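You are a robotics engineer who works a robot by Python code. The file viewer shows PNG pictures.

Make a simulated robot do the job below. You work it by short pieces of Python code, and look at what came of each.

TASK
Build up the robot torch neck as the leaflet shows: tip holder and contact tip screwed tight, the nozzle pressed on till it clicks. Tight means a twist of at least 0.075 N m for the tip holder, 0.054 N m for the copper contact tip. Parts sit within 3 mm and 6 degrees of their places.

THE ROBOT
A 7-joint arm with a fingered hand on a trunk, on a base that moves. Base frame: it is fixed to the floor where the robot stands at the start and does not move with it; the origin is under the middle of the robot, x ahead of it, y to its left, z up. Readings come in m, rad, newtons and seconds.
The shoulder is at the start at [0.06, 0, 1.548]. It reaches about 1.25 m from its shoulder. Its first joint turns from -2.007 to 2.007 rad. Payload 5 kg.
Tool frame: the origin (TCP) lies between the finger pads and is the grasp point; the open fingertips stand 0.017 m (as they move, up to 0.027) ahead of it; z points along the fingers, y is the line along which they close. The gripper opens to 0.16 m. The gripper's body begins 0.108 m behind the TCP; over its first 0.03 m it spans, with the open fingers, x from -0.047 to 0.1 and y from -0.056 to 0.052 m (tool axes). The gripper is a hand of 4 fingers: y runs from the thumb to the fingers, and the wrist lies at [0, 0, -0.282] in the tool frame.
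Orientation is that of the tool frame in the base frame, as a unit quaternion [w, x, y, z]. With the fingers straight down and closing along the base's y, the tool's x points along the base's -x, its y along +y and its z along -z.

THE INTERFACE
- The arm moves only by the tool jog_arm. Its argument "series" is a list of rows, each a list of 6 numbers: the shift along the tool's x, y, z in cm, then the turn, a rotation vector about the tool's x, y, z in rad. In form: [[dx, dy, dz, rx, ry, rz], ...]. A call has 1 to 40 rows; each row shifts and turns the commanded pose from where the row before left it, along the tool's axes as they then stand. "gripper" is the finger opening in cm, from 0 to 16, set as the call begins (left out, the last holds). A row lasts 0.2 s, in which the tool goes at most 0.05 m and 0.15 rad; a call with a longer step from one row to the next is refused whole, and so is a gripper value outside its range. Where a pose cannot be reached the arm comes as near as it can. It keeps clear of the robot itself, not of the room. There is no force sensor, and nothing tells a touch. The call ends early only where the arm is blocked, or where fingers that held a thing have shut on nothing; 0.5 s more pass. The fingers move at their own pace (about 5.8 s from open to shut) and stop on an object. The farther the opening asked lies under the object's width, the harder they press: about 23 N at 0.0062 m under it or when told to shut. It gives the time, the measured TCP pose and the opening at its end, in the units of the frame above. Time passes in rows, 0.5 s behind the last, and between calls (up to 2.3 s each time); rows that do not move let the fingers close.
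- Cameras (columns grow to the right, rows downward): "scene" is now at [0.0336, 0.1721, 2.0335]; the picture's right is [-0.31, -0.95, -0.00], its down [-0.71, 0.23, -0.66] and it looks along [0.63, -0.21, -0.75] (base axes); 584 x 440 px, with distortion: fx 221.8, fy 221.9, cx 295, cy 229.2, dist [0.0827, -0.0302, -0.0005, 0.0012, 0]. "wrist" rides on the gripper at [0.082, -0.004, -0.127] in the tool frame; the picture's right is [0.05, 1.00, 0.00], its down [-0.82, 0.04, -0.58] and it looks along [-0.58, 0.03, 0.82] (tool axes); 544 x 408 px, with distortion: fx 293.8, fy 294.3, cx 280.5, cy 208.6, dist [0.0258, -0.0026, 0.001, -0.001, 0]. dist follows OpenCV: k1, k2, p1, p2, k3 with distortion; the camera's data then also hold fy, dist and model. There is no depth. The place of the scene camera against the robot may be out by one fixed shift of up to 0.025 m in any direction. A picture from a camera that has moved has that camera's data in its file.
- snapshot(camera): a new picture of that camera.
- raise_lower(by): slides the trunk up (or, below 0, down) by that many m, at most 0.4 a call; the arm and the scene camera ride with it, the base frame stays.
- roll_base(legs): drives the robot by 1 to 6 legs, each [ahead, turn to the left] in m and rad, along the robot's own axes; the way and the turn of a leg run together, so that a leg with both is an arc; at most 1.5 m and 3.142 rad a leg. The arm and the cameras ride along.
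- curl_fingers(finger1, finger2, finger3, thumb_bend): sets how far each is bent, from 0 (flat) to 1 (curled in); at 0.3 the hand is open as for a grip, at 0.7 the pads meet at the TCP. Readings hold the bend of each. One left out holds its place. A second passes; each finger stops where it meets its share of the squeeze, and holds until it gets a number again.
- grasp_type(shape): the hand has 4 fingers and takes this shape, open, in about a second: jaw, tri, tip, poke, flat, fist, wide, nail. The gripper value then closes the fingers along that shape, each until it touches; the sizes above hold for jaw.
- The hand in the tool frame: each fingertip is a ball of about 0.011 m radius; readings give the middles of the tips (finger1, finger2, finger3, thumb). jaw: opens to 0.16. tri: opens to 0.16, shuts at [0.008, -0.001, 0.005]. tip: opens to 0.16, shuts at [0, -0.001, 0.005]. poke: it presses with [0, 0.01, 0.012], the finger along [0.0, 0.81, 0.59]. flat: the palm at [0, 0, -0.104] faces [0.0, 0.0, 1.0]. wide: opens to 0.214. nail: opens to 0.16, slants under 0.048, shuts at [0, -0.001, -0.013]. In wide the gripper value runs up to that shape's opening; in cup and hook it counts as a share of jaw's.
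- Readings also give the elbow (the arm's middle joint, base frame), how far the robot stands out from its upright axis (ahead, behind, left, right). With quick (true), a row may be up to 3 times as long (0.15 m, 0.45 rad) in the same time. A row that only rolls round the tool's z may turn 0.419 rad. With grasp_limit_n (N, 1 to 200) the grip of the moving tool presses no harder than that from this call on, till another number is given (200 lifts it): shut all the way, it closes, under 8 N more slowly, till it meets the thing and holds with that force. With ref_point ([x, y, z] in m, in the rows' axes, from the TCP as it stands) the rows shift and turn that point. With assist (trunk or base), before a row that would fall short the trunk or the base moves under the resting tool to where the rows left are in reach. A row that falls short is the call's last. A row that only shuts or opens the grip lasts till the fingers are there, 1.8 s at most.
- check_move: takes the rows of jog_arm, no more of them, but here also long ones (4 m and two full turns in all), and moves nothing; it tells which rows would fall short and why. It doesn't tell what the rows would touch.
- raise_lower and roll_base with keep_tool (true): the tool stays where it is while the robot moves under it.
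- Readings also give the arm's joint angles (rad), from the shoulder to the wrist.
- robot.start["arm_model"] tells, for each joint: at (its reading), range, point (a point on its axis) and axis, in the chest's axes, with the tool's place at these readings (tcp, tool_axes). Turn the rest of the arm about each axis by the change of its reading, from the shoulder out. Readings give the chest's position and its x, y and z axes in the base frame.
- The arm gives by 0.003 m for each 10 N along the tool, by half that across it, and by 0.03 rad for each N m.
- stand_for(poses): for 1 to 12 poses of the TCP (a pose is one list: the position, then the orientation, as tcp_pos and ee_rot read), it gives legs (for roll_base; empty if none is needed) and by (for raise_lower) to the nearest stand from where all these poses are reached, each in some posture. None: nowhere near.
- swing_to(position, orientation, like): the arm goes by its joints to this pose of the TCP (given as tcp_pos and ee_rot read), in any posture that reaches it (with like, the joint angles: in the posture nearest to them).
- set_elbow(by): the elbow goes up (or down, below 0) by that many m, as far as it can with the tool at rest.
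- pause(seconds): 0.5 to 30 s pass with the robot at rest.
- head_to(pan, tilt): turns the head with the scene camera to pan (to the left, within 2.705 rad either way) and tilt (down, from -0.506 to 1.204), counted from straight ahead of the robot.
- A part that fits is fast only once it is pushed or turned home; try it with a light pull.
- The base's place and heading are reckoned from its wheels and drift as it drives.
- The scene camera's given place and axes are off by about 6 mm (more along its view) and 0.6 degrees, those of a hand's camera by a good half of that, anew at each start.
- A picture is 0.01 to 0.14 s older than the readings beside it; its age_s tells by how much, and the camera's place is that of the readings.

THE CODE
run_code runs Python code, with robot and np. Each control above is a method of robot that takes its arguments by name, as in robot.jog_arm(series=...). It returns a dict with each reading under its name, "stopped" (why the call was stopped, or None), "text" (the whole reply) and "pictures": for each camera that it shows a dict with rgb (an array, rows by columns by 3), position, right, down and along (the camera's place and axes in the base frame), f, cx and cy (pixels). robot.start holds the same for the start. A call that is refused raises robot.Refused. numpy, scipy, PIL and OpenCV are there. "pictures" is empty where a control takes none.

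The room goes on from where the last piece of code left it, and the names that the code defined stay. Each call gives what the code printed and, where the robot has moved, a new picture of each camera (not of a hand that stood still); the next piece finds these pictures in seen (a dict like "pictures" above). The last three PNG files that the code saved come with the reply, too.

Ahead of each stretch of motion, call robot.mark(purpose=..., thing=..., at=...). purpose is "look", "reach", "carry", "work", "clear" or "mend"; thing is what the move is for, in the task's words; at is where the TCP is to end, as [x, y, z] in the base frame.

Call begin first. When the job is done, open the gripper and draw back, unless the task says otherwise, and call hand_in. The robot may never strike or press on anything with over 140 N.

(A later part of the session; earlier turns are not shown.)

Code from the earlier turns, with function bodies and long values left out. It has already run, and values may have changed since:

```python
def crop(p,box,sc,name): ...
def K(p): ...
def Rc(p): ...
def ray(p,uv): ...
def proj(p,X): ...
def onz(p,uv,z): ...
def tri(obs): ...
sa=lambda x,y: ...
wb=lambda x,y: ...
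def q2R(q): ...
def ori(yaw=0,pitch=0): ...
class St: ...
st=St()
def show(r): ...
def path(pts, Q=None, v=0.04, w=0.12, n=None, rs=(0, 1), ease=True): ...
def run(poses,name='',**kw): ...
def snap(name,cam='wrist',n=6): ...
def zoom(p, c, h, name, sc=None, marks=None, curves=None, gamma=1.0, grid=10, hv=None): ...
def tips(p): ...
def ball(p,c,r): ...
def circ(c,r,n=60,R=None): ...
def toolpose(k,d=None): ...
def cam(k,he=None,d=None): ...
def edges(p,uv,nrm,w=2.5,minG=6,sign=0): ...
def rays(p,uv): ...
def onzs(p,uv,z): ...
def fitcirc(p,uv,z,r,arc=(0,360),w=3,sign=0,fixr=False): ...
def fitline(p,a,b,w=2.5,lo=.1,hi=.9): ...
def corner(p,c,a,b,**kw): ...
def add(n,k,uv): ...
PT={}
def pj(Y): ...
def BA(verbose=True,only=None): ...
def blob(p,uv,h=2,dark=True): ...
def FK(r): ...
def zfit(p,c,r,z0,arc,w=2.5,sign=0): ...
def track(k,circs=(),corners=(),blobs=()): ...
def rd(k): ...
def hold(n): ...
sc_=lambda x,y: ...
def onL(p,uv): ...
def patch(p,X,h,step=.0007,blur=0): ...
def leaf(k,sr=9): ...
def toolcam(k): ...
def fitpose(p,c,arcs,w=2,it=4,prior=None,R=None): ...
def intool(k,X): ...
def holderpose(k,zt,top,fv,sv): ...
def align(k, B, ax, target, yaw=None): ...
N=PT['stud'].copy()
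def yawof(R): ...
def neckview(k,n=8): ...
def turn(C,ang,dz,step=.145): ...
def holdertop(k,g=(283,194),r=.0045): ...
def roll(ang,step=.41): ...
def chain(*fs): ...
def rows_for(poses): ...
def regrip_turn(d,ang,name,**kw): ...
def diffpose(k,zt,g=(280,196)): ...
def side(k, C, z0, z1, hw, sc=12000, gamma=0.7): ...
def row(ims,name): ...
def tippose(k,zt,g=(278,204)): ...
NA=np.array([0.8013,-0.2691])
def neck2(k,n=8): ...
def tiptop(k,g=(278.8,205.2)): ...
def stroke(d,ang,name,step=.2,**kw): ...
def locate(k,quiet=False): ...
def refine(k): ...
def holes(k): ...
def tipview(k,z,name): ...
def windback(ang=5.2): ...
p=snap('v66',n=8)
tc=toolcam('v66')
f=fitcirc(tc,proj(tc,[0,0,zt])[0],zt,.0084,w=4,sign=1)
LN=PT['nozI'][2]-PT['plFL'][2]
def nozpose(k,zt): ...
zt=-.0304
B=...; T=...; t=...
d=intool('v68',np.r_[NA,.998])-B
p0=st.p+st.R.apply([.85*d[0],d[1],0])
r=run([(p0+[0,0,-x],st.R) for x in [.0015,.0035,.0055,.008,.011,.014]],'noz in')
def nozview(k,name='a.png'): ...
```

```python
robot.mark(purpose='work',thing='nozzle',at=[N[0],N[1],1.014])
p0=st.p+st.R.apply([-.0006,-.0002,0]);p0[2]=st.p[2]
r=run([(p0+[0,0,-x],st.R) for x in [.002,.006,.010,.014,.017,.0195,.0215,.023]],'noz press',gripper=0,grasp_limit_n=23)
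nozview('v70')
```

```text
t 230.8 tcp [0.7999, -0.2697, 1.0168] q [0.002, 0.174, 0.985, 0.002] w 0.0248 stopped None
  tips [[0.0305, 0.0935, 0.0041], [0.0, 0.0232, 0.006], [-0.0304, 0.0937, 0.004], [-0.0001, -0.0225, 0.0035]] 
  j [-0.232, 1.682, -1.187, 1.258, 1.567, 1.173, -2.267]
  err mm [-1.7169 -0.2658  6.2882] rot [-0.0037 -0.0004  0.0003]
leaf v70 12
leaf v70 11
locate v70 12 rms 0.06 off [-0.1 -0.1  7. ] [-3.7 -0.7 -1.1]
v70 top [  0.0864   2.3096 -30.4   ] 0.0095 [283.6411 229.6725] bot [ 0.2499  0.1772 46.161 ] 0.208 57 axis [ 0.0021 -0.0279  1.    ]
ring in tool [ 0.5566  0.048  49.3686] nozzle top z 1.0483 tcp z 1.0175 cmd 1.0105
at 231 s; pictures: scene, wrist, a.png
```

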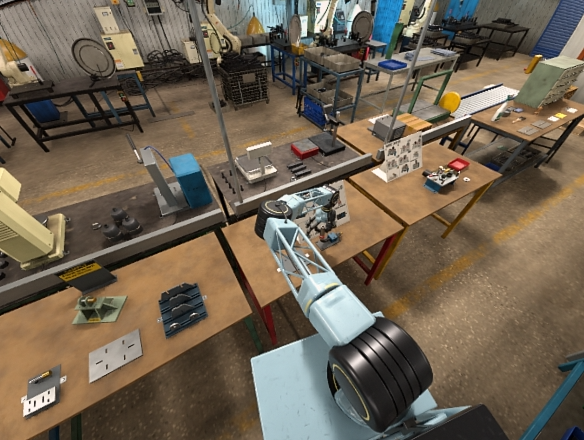

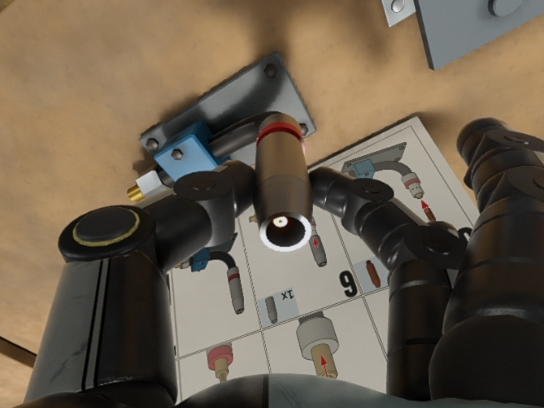

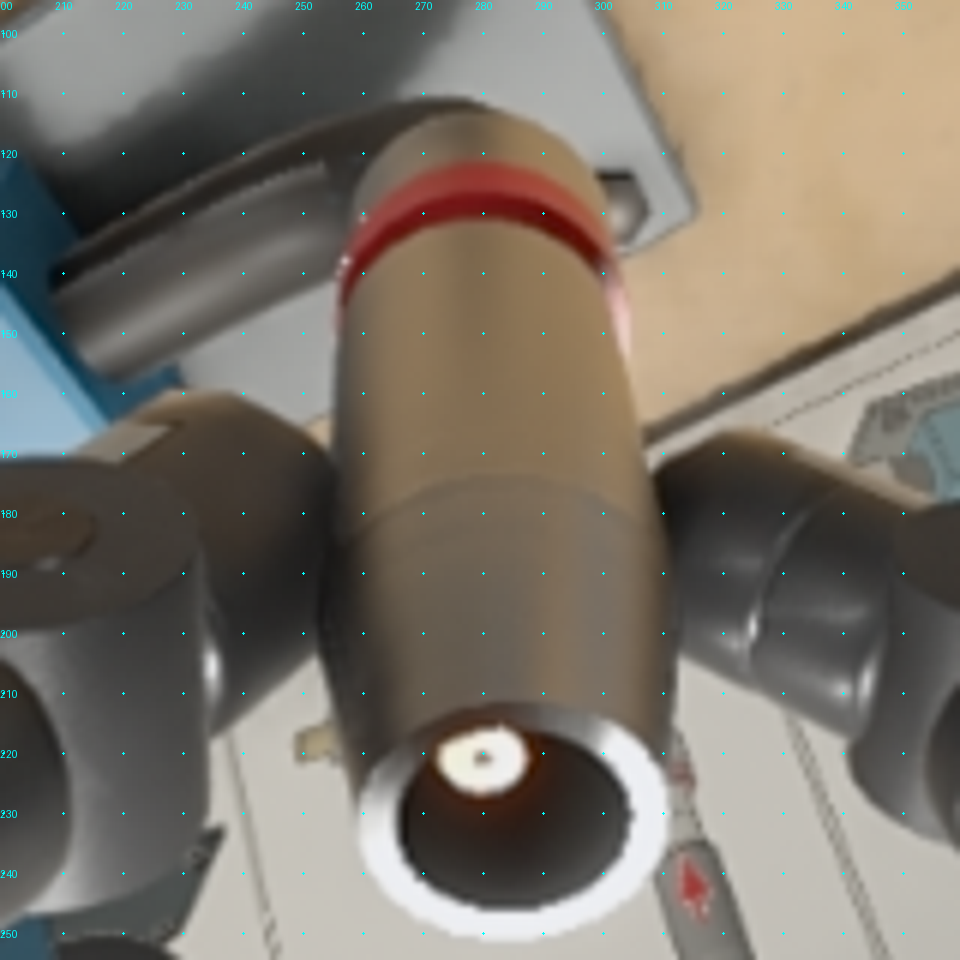

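```python
def nozview(k,g,name='a.png'):
    snap(k,n=10); leaf(k,14);locate(k,True);leaf(k);locate(k); p=cam(k); zoom(p,(280,175),80,name,gamma=.7,sc=6)
    f=fitcirc(p,g,1.046,.0084,w=4.5,sign=1); o,dd=ray(p,f['uv']); X=o+dd*((NA-o[:2])@dd[:2])/(dd[:2]@dd[:2])
    u=blob(p,proj(p,np.r_[NA,1.0424])[0],2)
    print(f,'tip px',u,'\nring in tool',intool(k,np.r_[NA,PT['ringN'][2]])*1e3,'nozzle top z',X[2].round(4),'lat',((X[:2]-NA)*1e3).round(1),'tcp z',toolpose(k)[0][2].round(4),'cmd',st.p[2].round(4))
p0=st.p+st.R.apply([.0003,-.0016,0]);p0[2]=st.p[2]
r=run([(p0+[0,0,-x],st.R) for x in [0,.001,.002,.0033]],'noz press')
nozview('v71',(282,231))
```

```text
t 231.9 tcp [0.8011, -0.2703, 1.015] q [0.001, 0.175, 0.985, 0.003] w 0.0252 stopped None
  tips [[0.0305, 0.0935, 0.0041], [0.0, 0.0232, 0.006], [-0.0304, 0.0937, 0.004], [-0.0001, -0.0225, 0.0035]] 
  j [-0.229, 1.684, -1.182, 1.255, 1.569, 1.171, -2.271]
  err mm [0.3135 0.5343 7.7882] rot [-0.0014  0.0013 -0.0017]
leaf v71 11
leaf v71 11
locate v71 11 rms 0.04 off [0.2 0.6 7.3] [-1.6  0.5  0. ]
{'c': array([ 0.8019, -0.2679,  1.046 ]), 'r': np.float64(0.00846), 'uv': array([284.5382, 231.5997]), 'rms': 0.087, 'n': 60} tip px [281.9194 226.4412] 
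ring in tool [ 0.1658  0.8795 46.3746] nozzle top z 1.0463 lat [0.3 1.3] tcp z 1.0145 cmd 1.0072
at 232 s; pictures: scene, wrist, a.png
```

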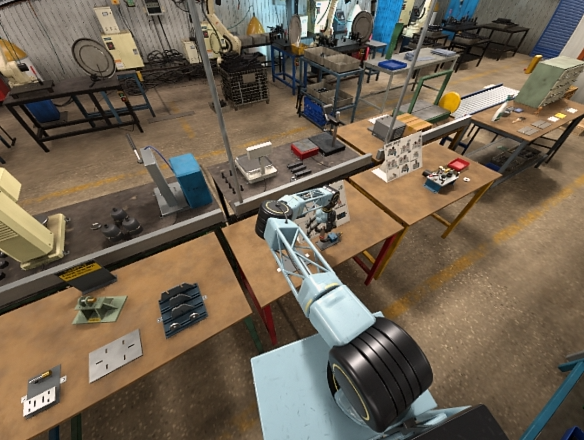

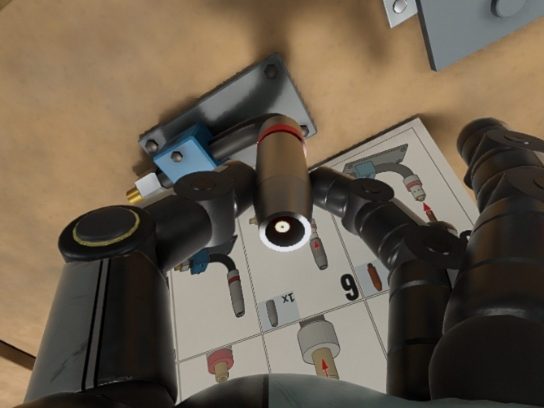

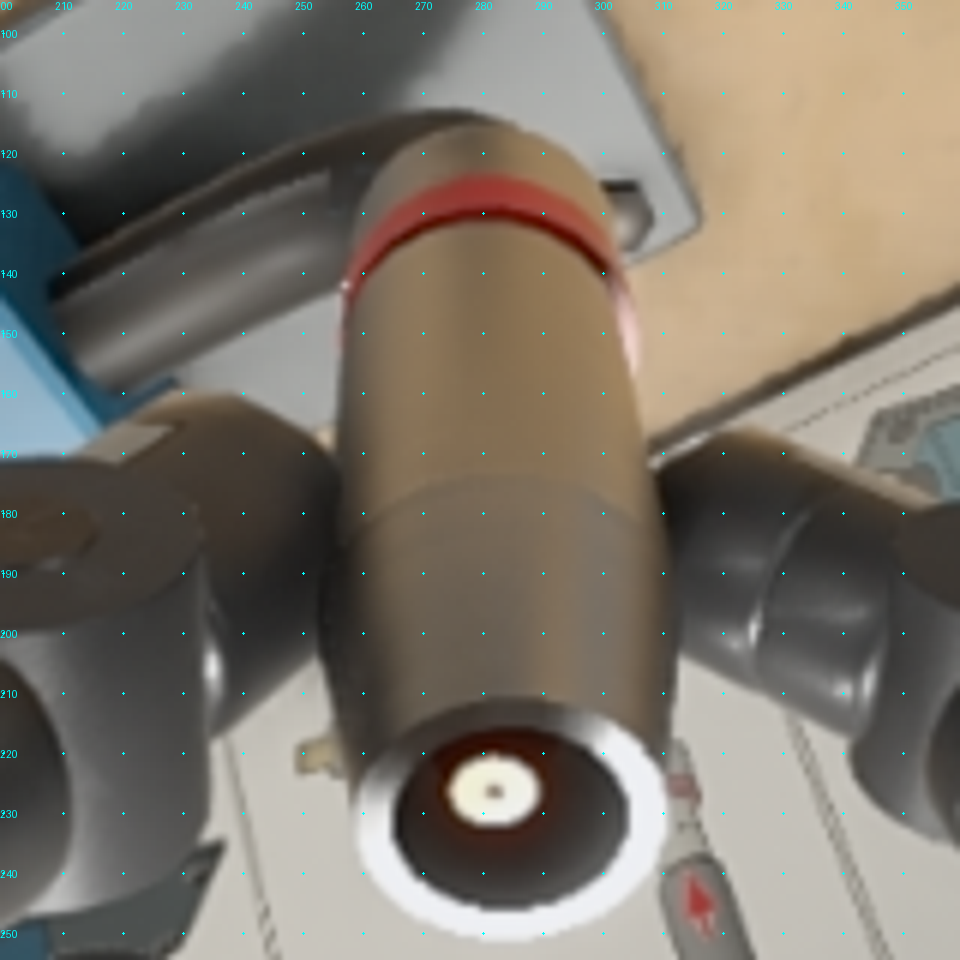

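```python
p0=st.p+st.R.apply([0,-.0008,0]);p0[2]=st.p[2]
r=run([(p0+[0,0,-x],st.R) for x in [.001,.002,.003,.0038]],'noz press')
nozview('v72',(284,232))
```

```text
t 232.9 tcp [0.8017, -0.2715, 1.0114] q [0.002, 0.175, 0.985, 0.004] w 0.0252 stopped None
  tips [[0.0305, 0.0935, 0.0041], [0.0, 0.0232, 0.006], [-0.0304, 0.0937, 0.004], [-0.0001, -0.0225, 0.0035]] 
  j [-0.227, 1.686, -1.178, 1.251, 1.569, 1.168, -2.271]
  err mm [1.1878 0.0858 7.9882] rot [ 0.0002 -0.001  -0.0017]
leaf v72 11
leaf v72 11
locate v72 11 rms 0.04 off [0.2 0.8 8.2] [-0.2 -1.1  0.2]
{'c': array([ 0.7994, -0.2683,  1.046 ]), 'r': np.float64(0.00823), 'uv': array([283.6641, 232.2713]), 'rms': 0.065, 'n': 60} tip px [283.2274 230.948 ] 
ring in tool [ 0.1438  1.4173 43.4424] nozzle top z 1.0436 lat [0.1 0.3] tcp z 1.0116 cmd 1.0034
at 233 s; pictures: scene, wrist, a.png
```

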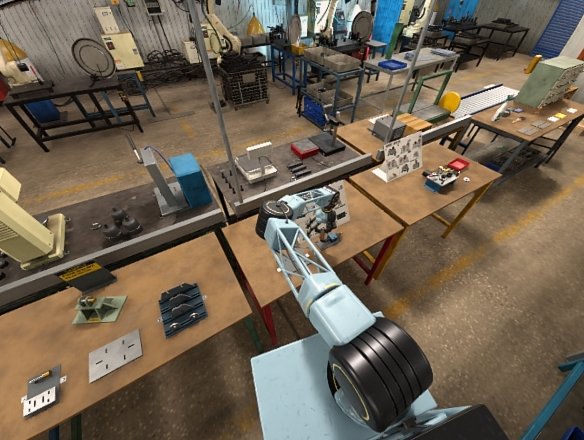

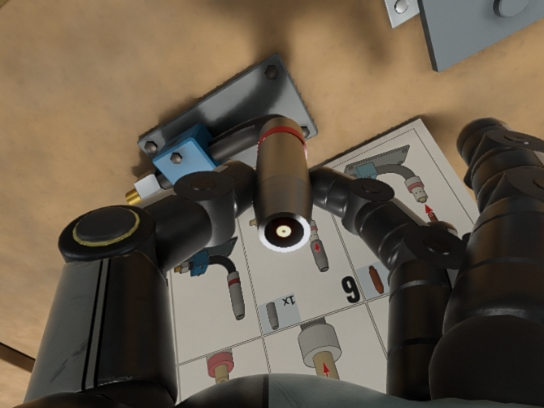

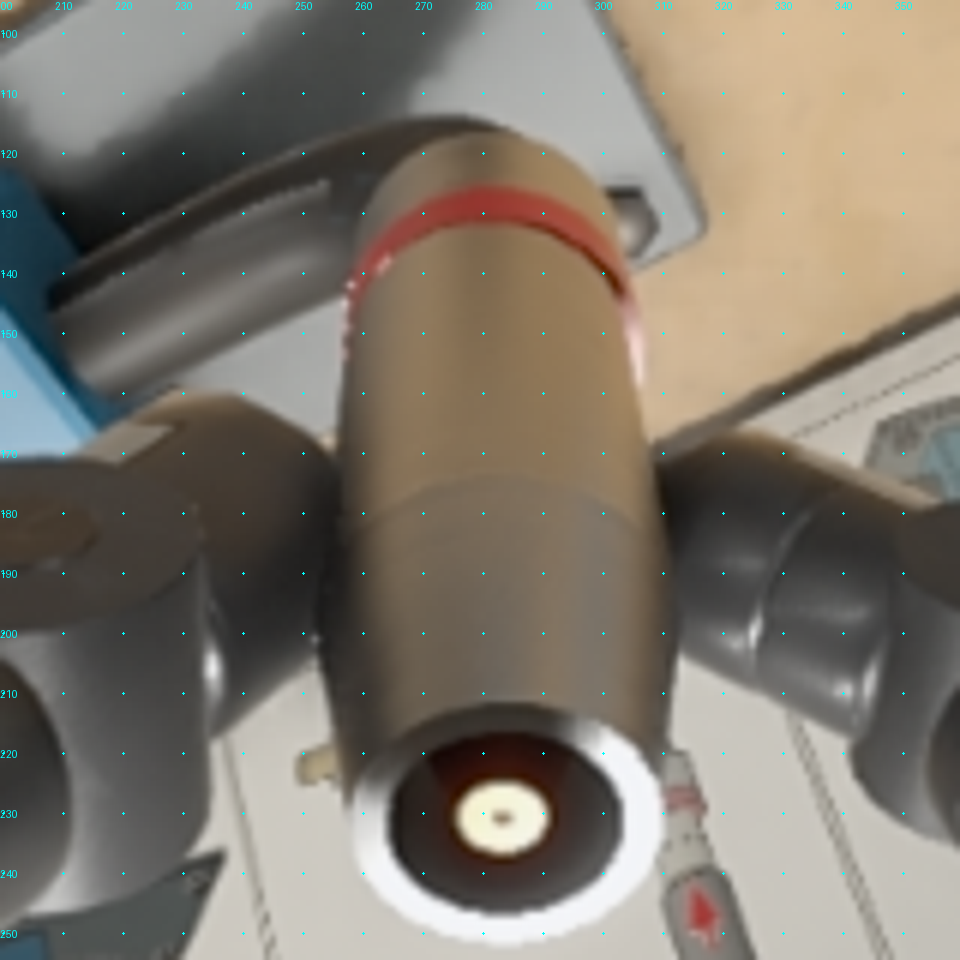

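```python
p0=st.p.copy()
r=run([(p0+[0,0,-x],st.R) for x in [.001,.0022]],'noz press')
nozview('v73',(283.6,232.3),'b.png')
z73=toolpose('v73')[0][2]
if z73>1.0100:
    p0=st.p.copy(); zt_=z73+.0015-.0008+.0028
    r=run(path([np.r_[p0[:2]+st.R.apply([0,.0012,0])[:2],zt_]],n=5),'noz pull')
    nozview('v74',(281,229))
```

```text
t 233.7 tcp [0.8015, -0.2718, 1.0109] q [0.002, 0.175, 0.985, 0.004] w 0.0254 stopped None
  tips [[0.0305, 0.0935, 0.0041], [0.0, 0.0232, 0.006], [-0.0304, 0.0937, 0.004], [0.0, -0.0224, 0.0019]] 
  j [-0.225, 1.686, -1.178, 1.25, 1.569, 1.166, -2.271]
  err mm [ 0.9878 -0.2142  9.6882] rot [ 0.0002 -0.001  -0.0017]
leaf v73 11
leaf v73 11
locate v73 11 rms 0.04 off [0.1 0.4 9.9] [ 0.3 -1.3  0.3]
{'c': array([ 0.7991, -0.2687,  1.046 ]), 'r': np.float64(0.00822), 'uv': array([283.4682, 232.8237]), 'rms': 0.059, 'n': 60} tip px [284.1613 231.9085] 
ring in tool [ 0.1268  1.7949 42.9621] nozzle top z 1.0434 lat [-0.1 -0.2] tcp z 1.0111 cmd 1.0012
t 235.1 tcp [0.7999, -0.2692, 1.0145] q [0.0, 0.174, 0.985, 0.004] w 0.0243 stopped None
  tips [[0.0305, 0.0935, 0.0041], [0.0004, 0.0214, 0.0059], [-0.0304, 0.0937, 0.004], [-0.0002, -0.0228, 0.004]] 
  j [-0.227, 1.679, -1.175, 1.257, 1.559, 1.166, -2.269]
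  err mm [-1.0237  1.2585 -0.1067] rot [0.0009 0.0029 0.0003]
leaf v74 11
leaf v74 11
locate v74 11 rms 0.04 off [-0.2 -0.1 -1.5] [ 0.3  2.6 -0.7]
{'c': array([ 0.799 , -0.2687,  1.046 ]), 'r': np.float64(0.00822), 'uv': array([281.7375, 229.3025]), 'rms': 0.057, 'n': 60} tip px [282.7557 228.3429] 
ring in tool [-0.0641  1.2146 44.9709] nozzle top z 1.0432 lat [-0.1 -0.3] tcp z 1.0131 cmd 1.0146
at 235 s; pictures: scene, wrist, b.png, a.png
```

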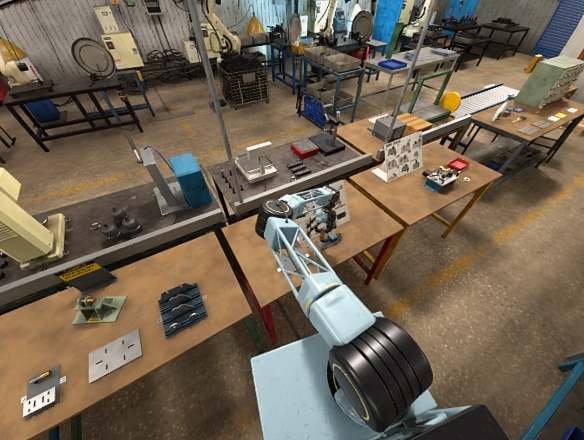

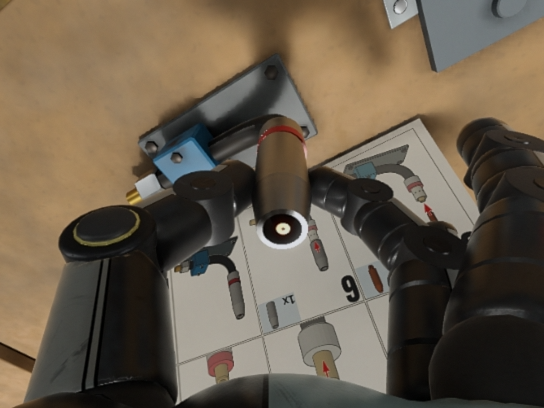

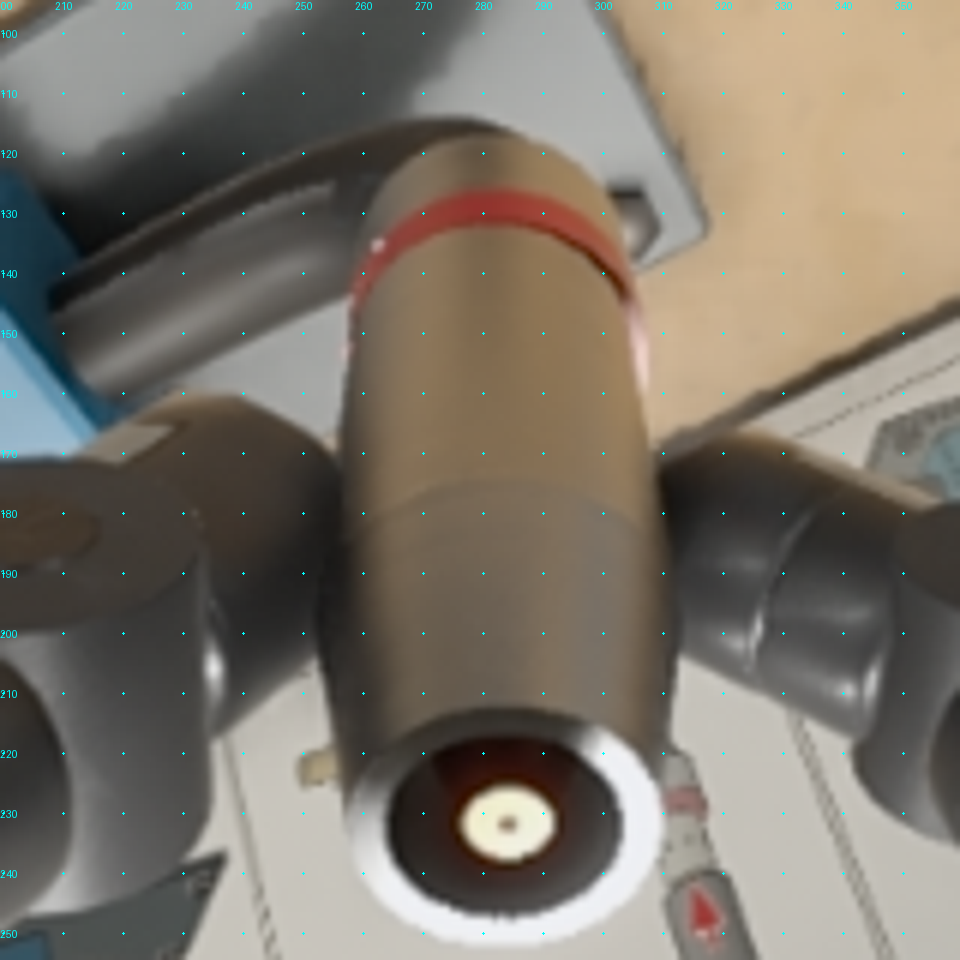

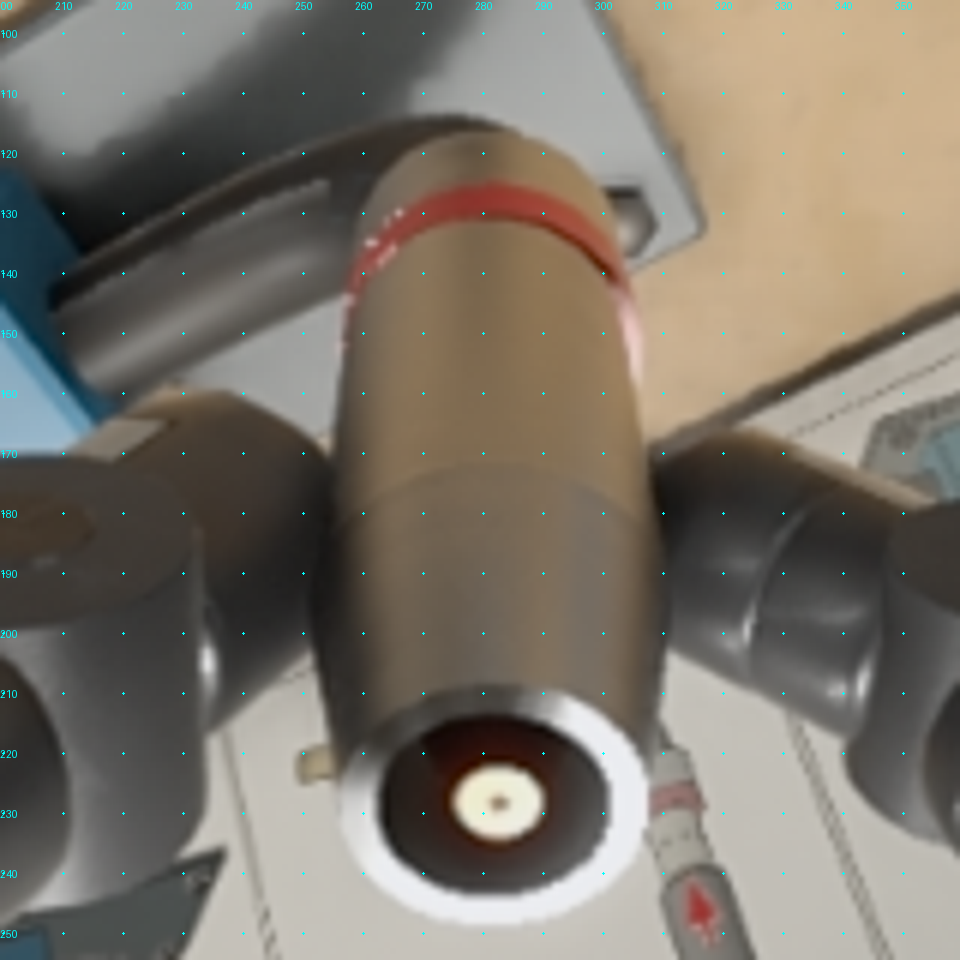

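```python
robot.mark(purpose='clear',thing='nozzle',at=[0.68,-0.27,1.12])
p0=st.p.copy()
r=run([(p0+[0,0,-.0018],st.R),(p0+[0,0,-.0018],st.R)],'release',gripper=5,grasp_limit_n=200)
if r['width']>.04:
    r=run(path([p0+[0,0,.06],p0+[-.02,0,.10],[0.68,-0.27,1.12]],v=.025),'back',gripper=10)
p=snap('v75',n=10); leaf('v75',14); locate('v75'); p=cam('v75')
row([side('v75',np.r_[NA,1.],.925,1.065,.03,sc=7000),side('v1',np.r_[NA,1.],.925,1.065,.03,sc=7000)],'a.png')
q=snap('s75','scene',6); crop(q,(255,170,385,290),8,'b.png')
```

```text
t 236.0 tcp [0.8012, -0.2709, 1.0136] q [0.0, 0.175, 0.985, 0.002] w 0.0304 stopped None
  tips [[0.0305, 0.0956, 0.0038], [-0.0004, 0.0263, 0.0059], [-0.0295, 0.095, 0.0039], [0.0001, -0.0257, 0.0031]] 
  j [-0.227, 1.679, -1.175, 1.257, 1.559, 1.164, -2.269]
  err mm [ 0.2763 -0.4415  0.7933] rot [-0.003   0.0036 -0.0017]
leaf v75 16
locate v75 16 rms 0.17 off [-0.6 -0.6  1.8] [-3.   1.7 -1.2]
at 236 s; pictures: scene, wrist, a.png, b.png
```

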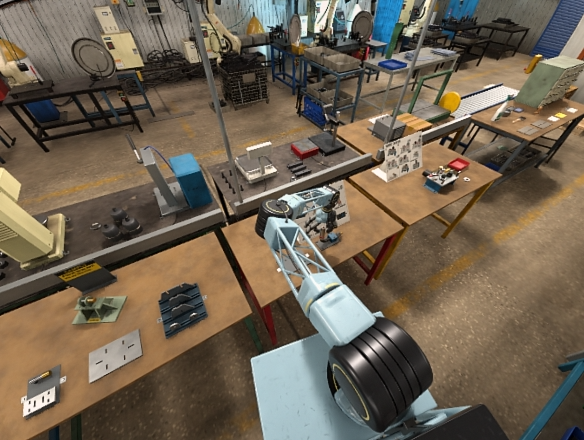

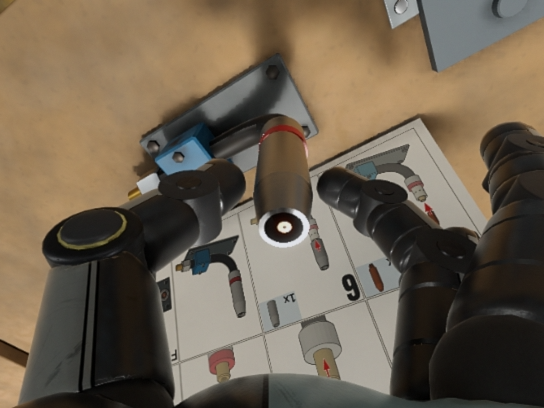

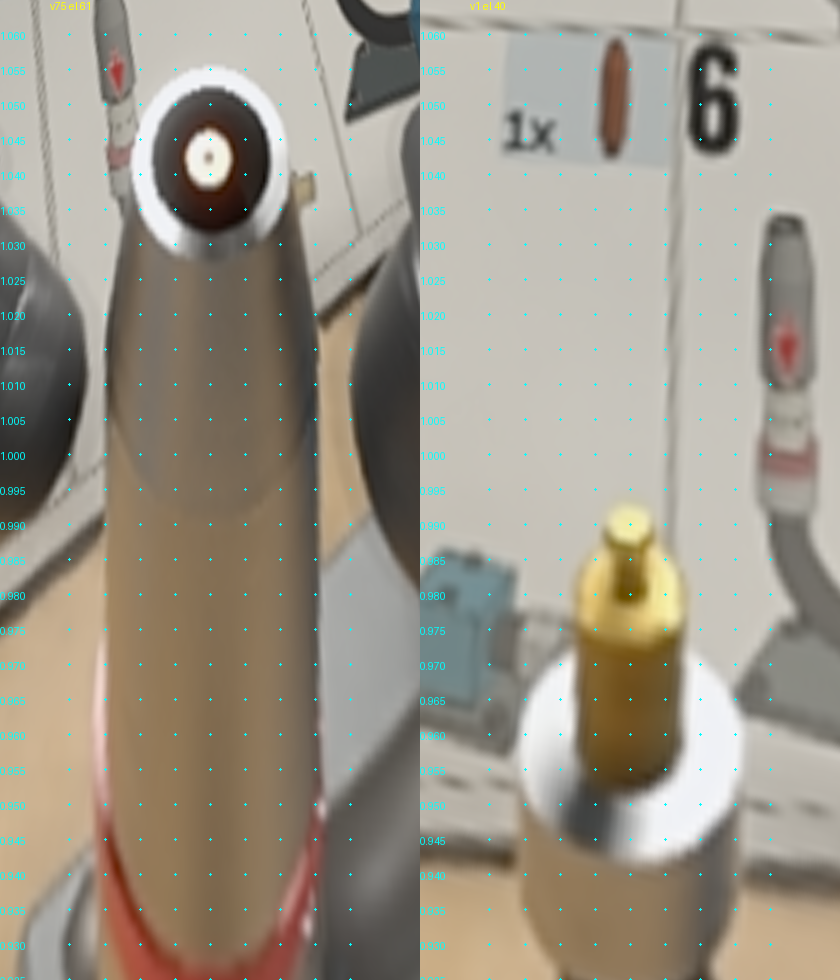

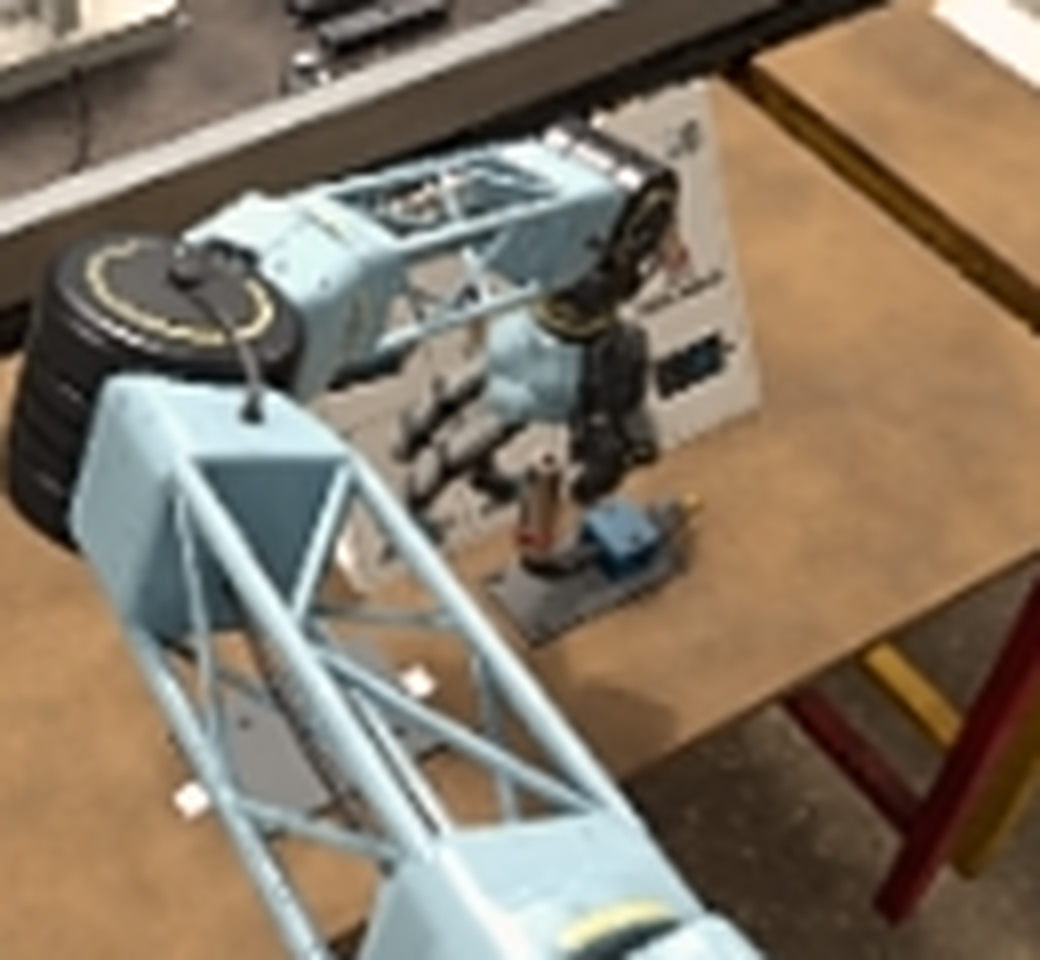

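```python
p0=st.p.copy()
r=run(path([p0+[0,0,.06],p0+[-.02,0,.10],[0.68,-0.27,1.12]],v=.025),'back',gripper=12)
p=snap('v76',n=10); leaf('v76',14); locate('v76'); p=cam('v76')
row([side('v76',np.r_[NA,1.],.925,1.065,.03,sc=7000)],'a.png')
q=snap('s76','scene',6); crop(q,(255,170,385,290),8,'b.png')
```

```text
t 238.8 tcp [0.6796, -0.2705, 1.1218] q [0.002, 0.175, 0.985, 0.004] w 0.1193 stopped None
  tips [[0.0304, 0.1236, -0.0157], [0.0007, 0.0701, 0.0074], [-0.03, 0.125, -0.0148], [-0.0001, -0.0733, 0.0036]] 
  j [-0.367, 1.52, -1.225, 1.724, 1.58, 1.225, -2.573]
  err mm [-0.4 -0.5  1.8] rot [ 0.0002 -0.001  -0.0017]
leaf v76 28
locate v76 25 rms 0.08 off [-0.7 -0.8  1.4] [-1.6 -1.8 -0. ]
at 239 s; pictures: scene, wrist, a.png, b.png
```

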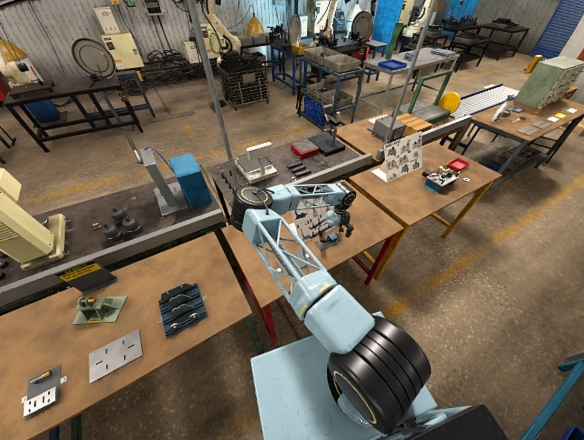

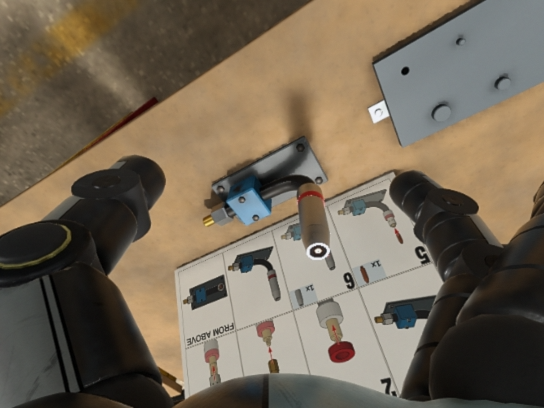

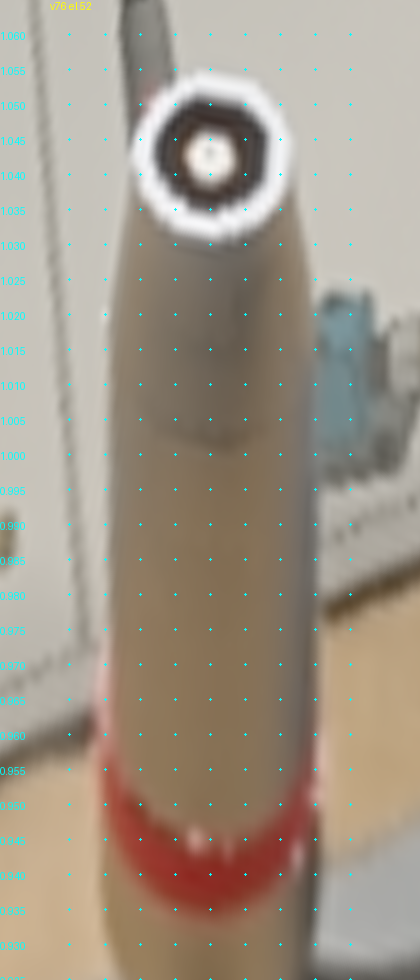

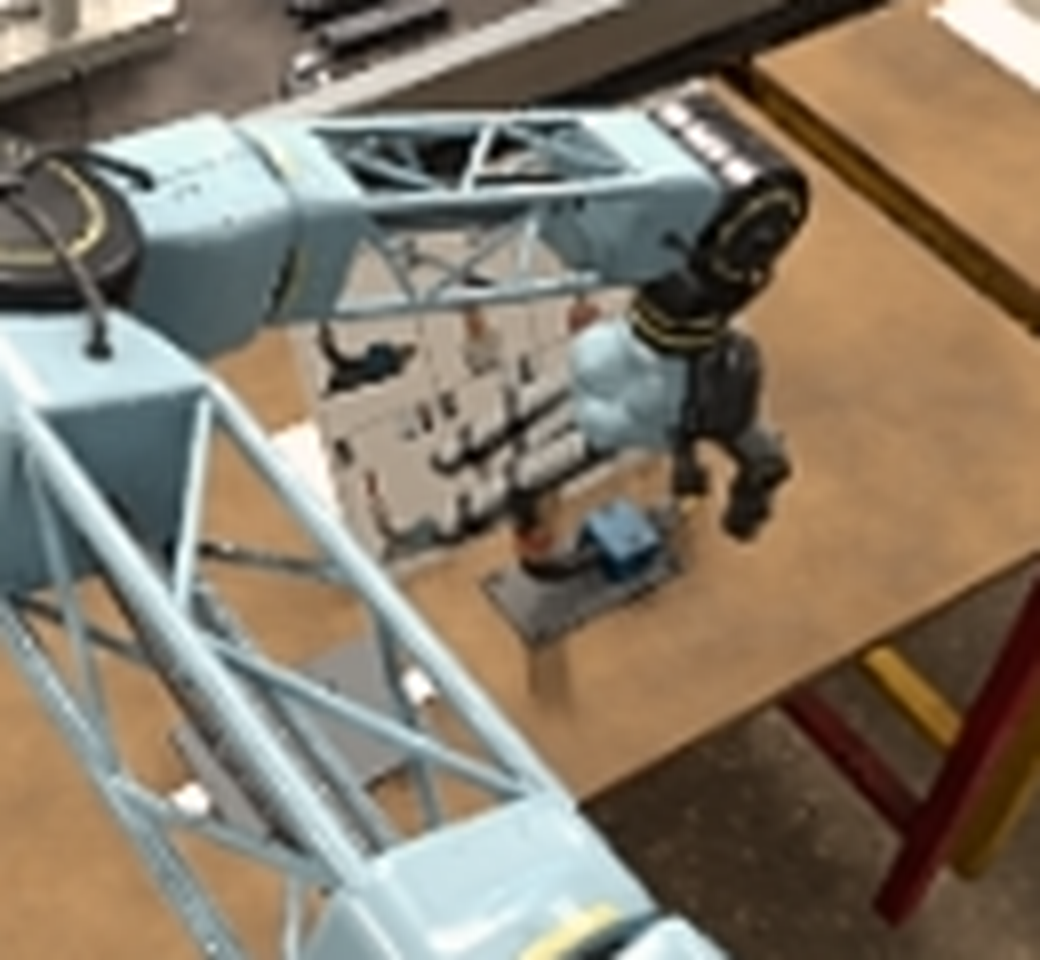

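Request:
hand_in()

```text
Handed in.
```

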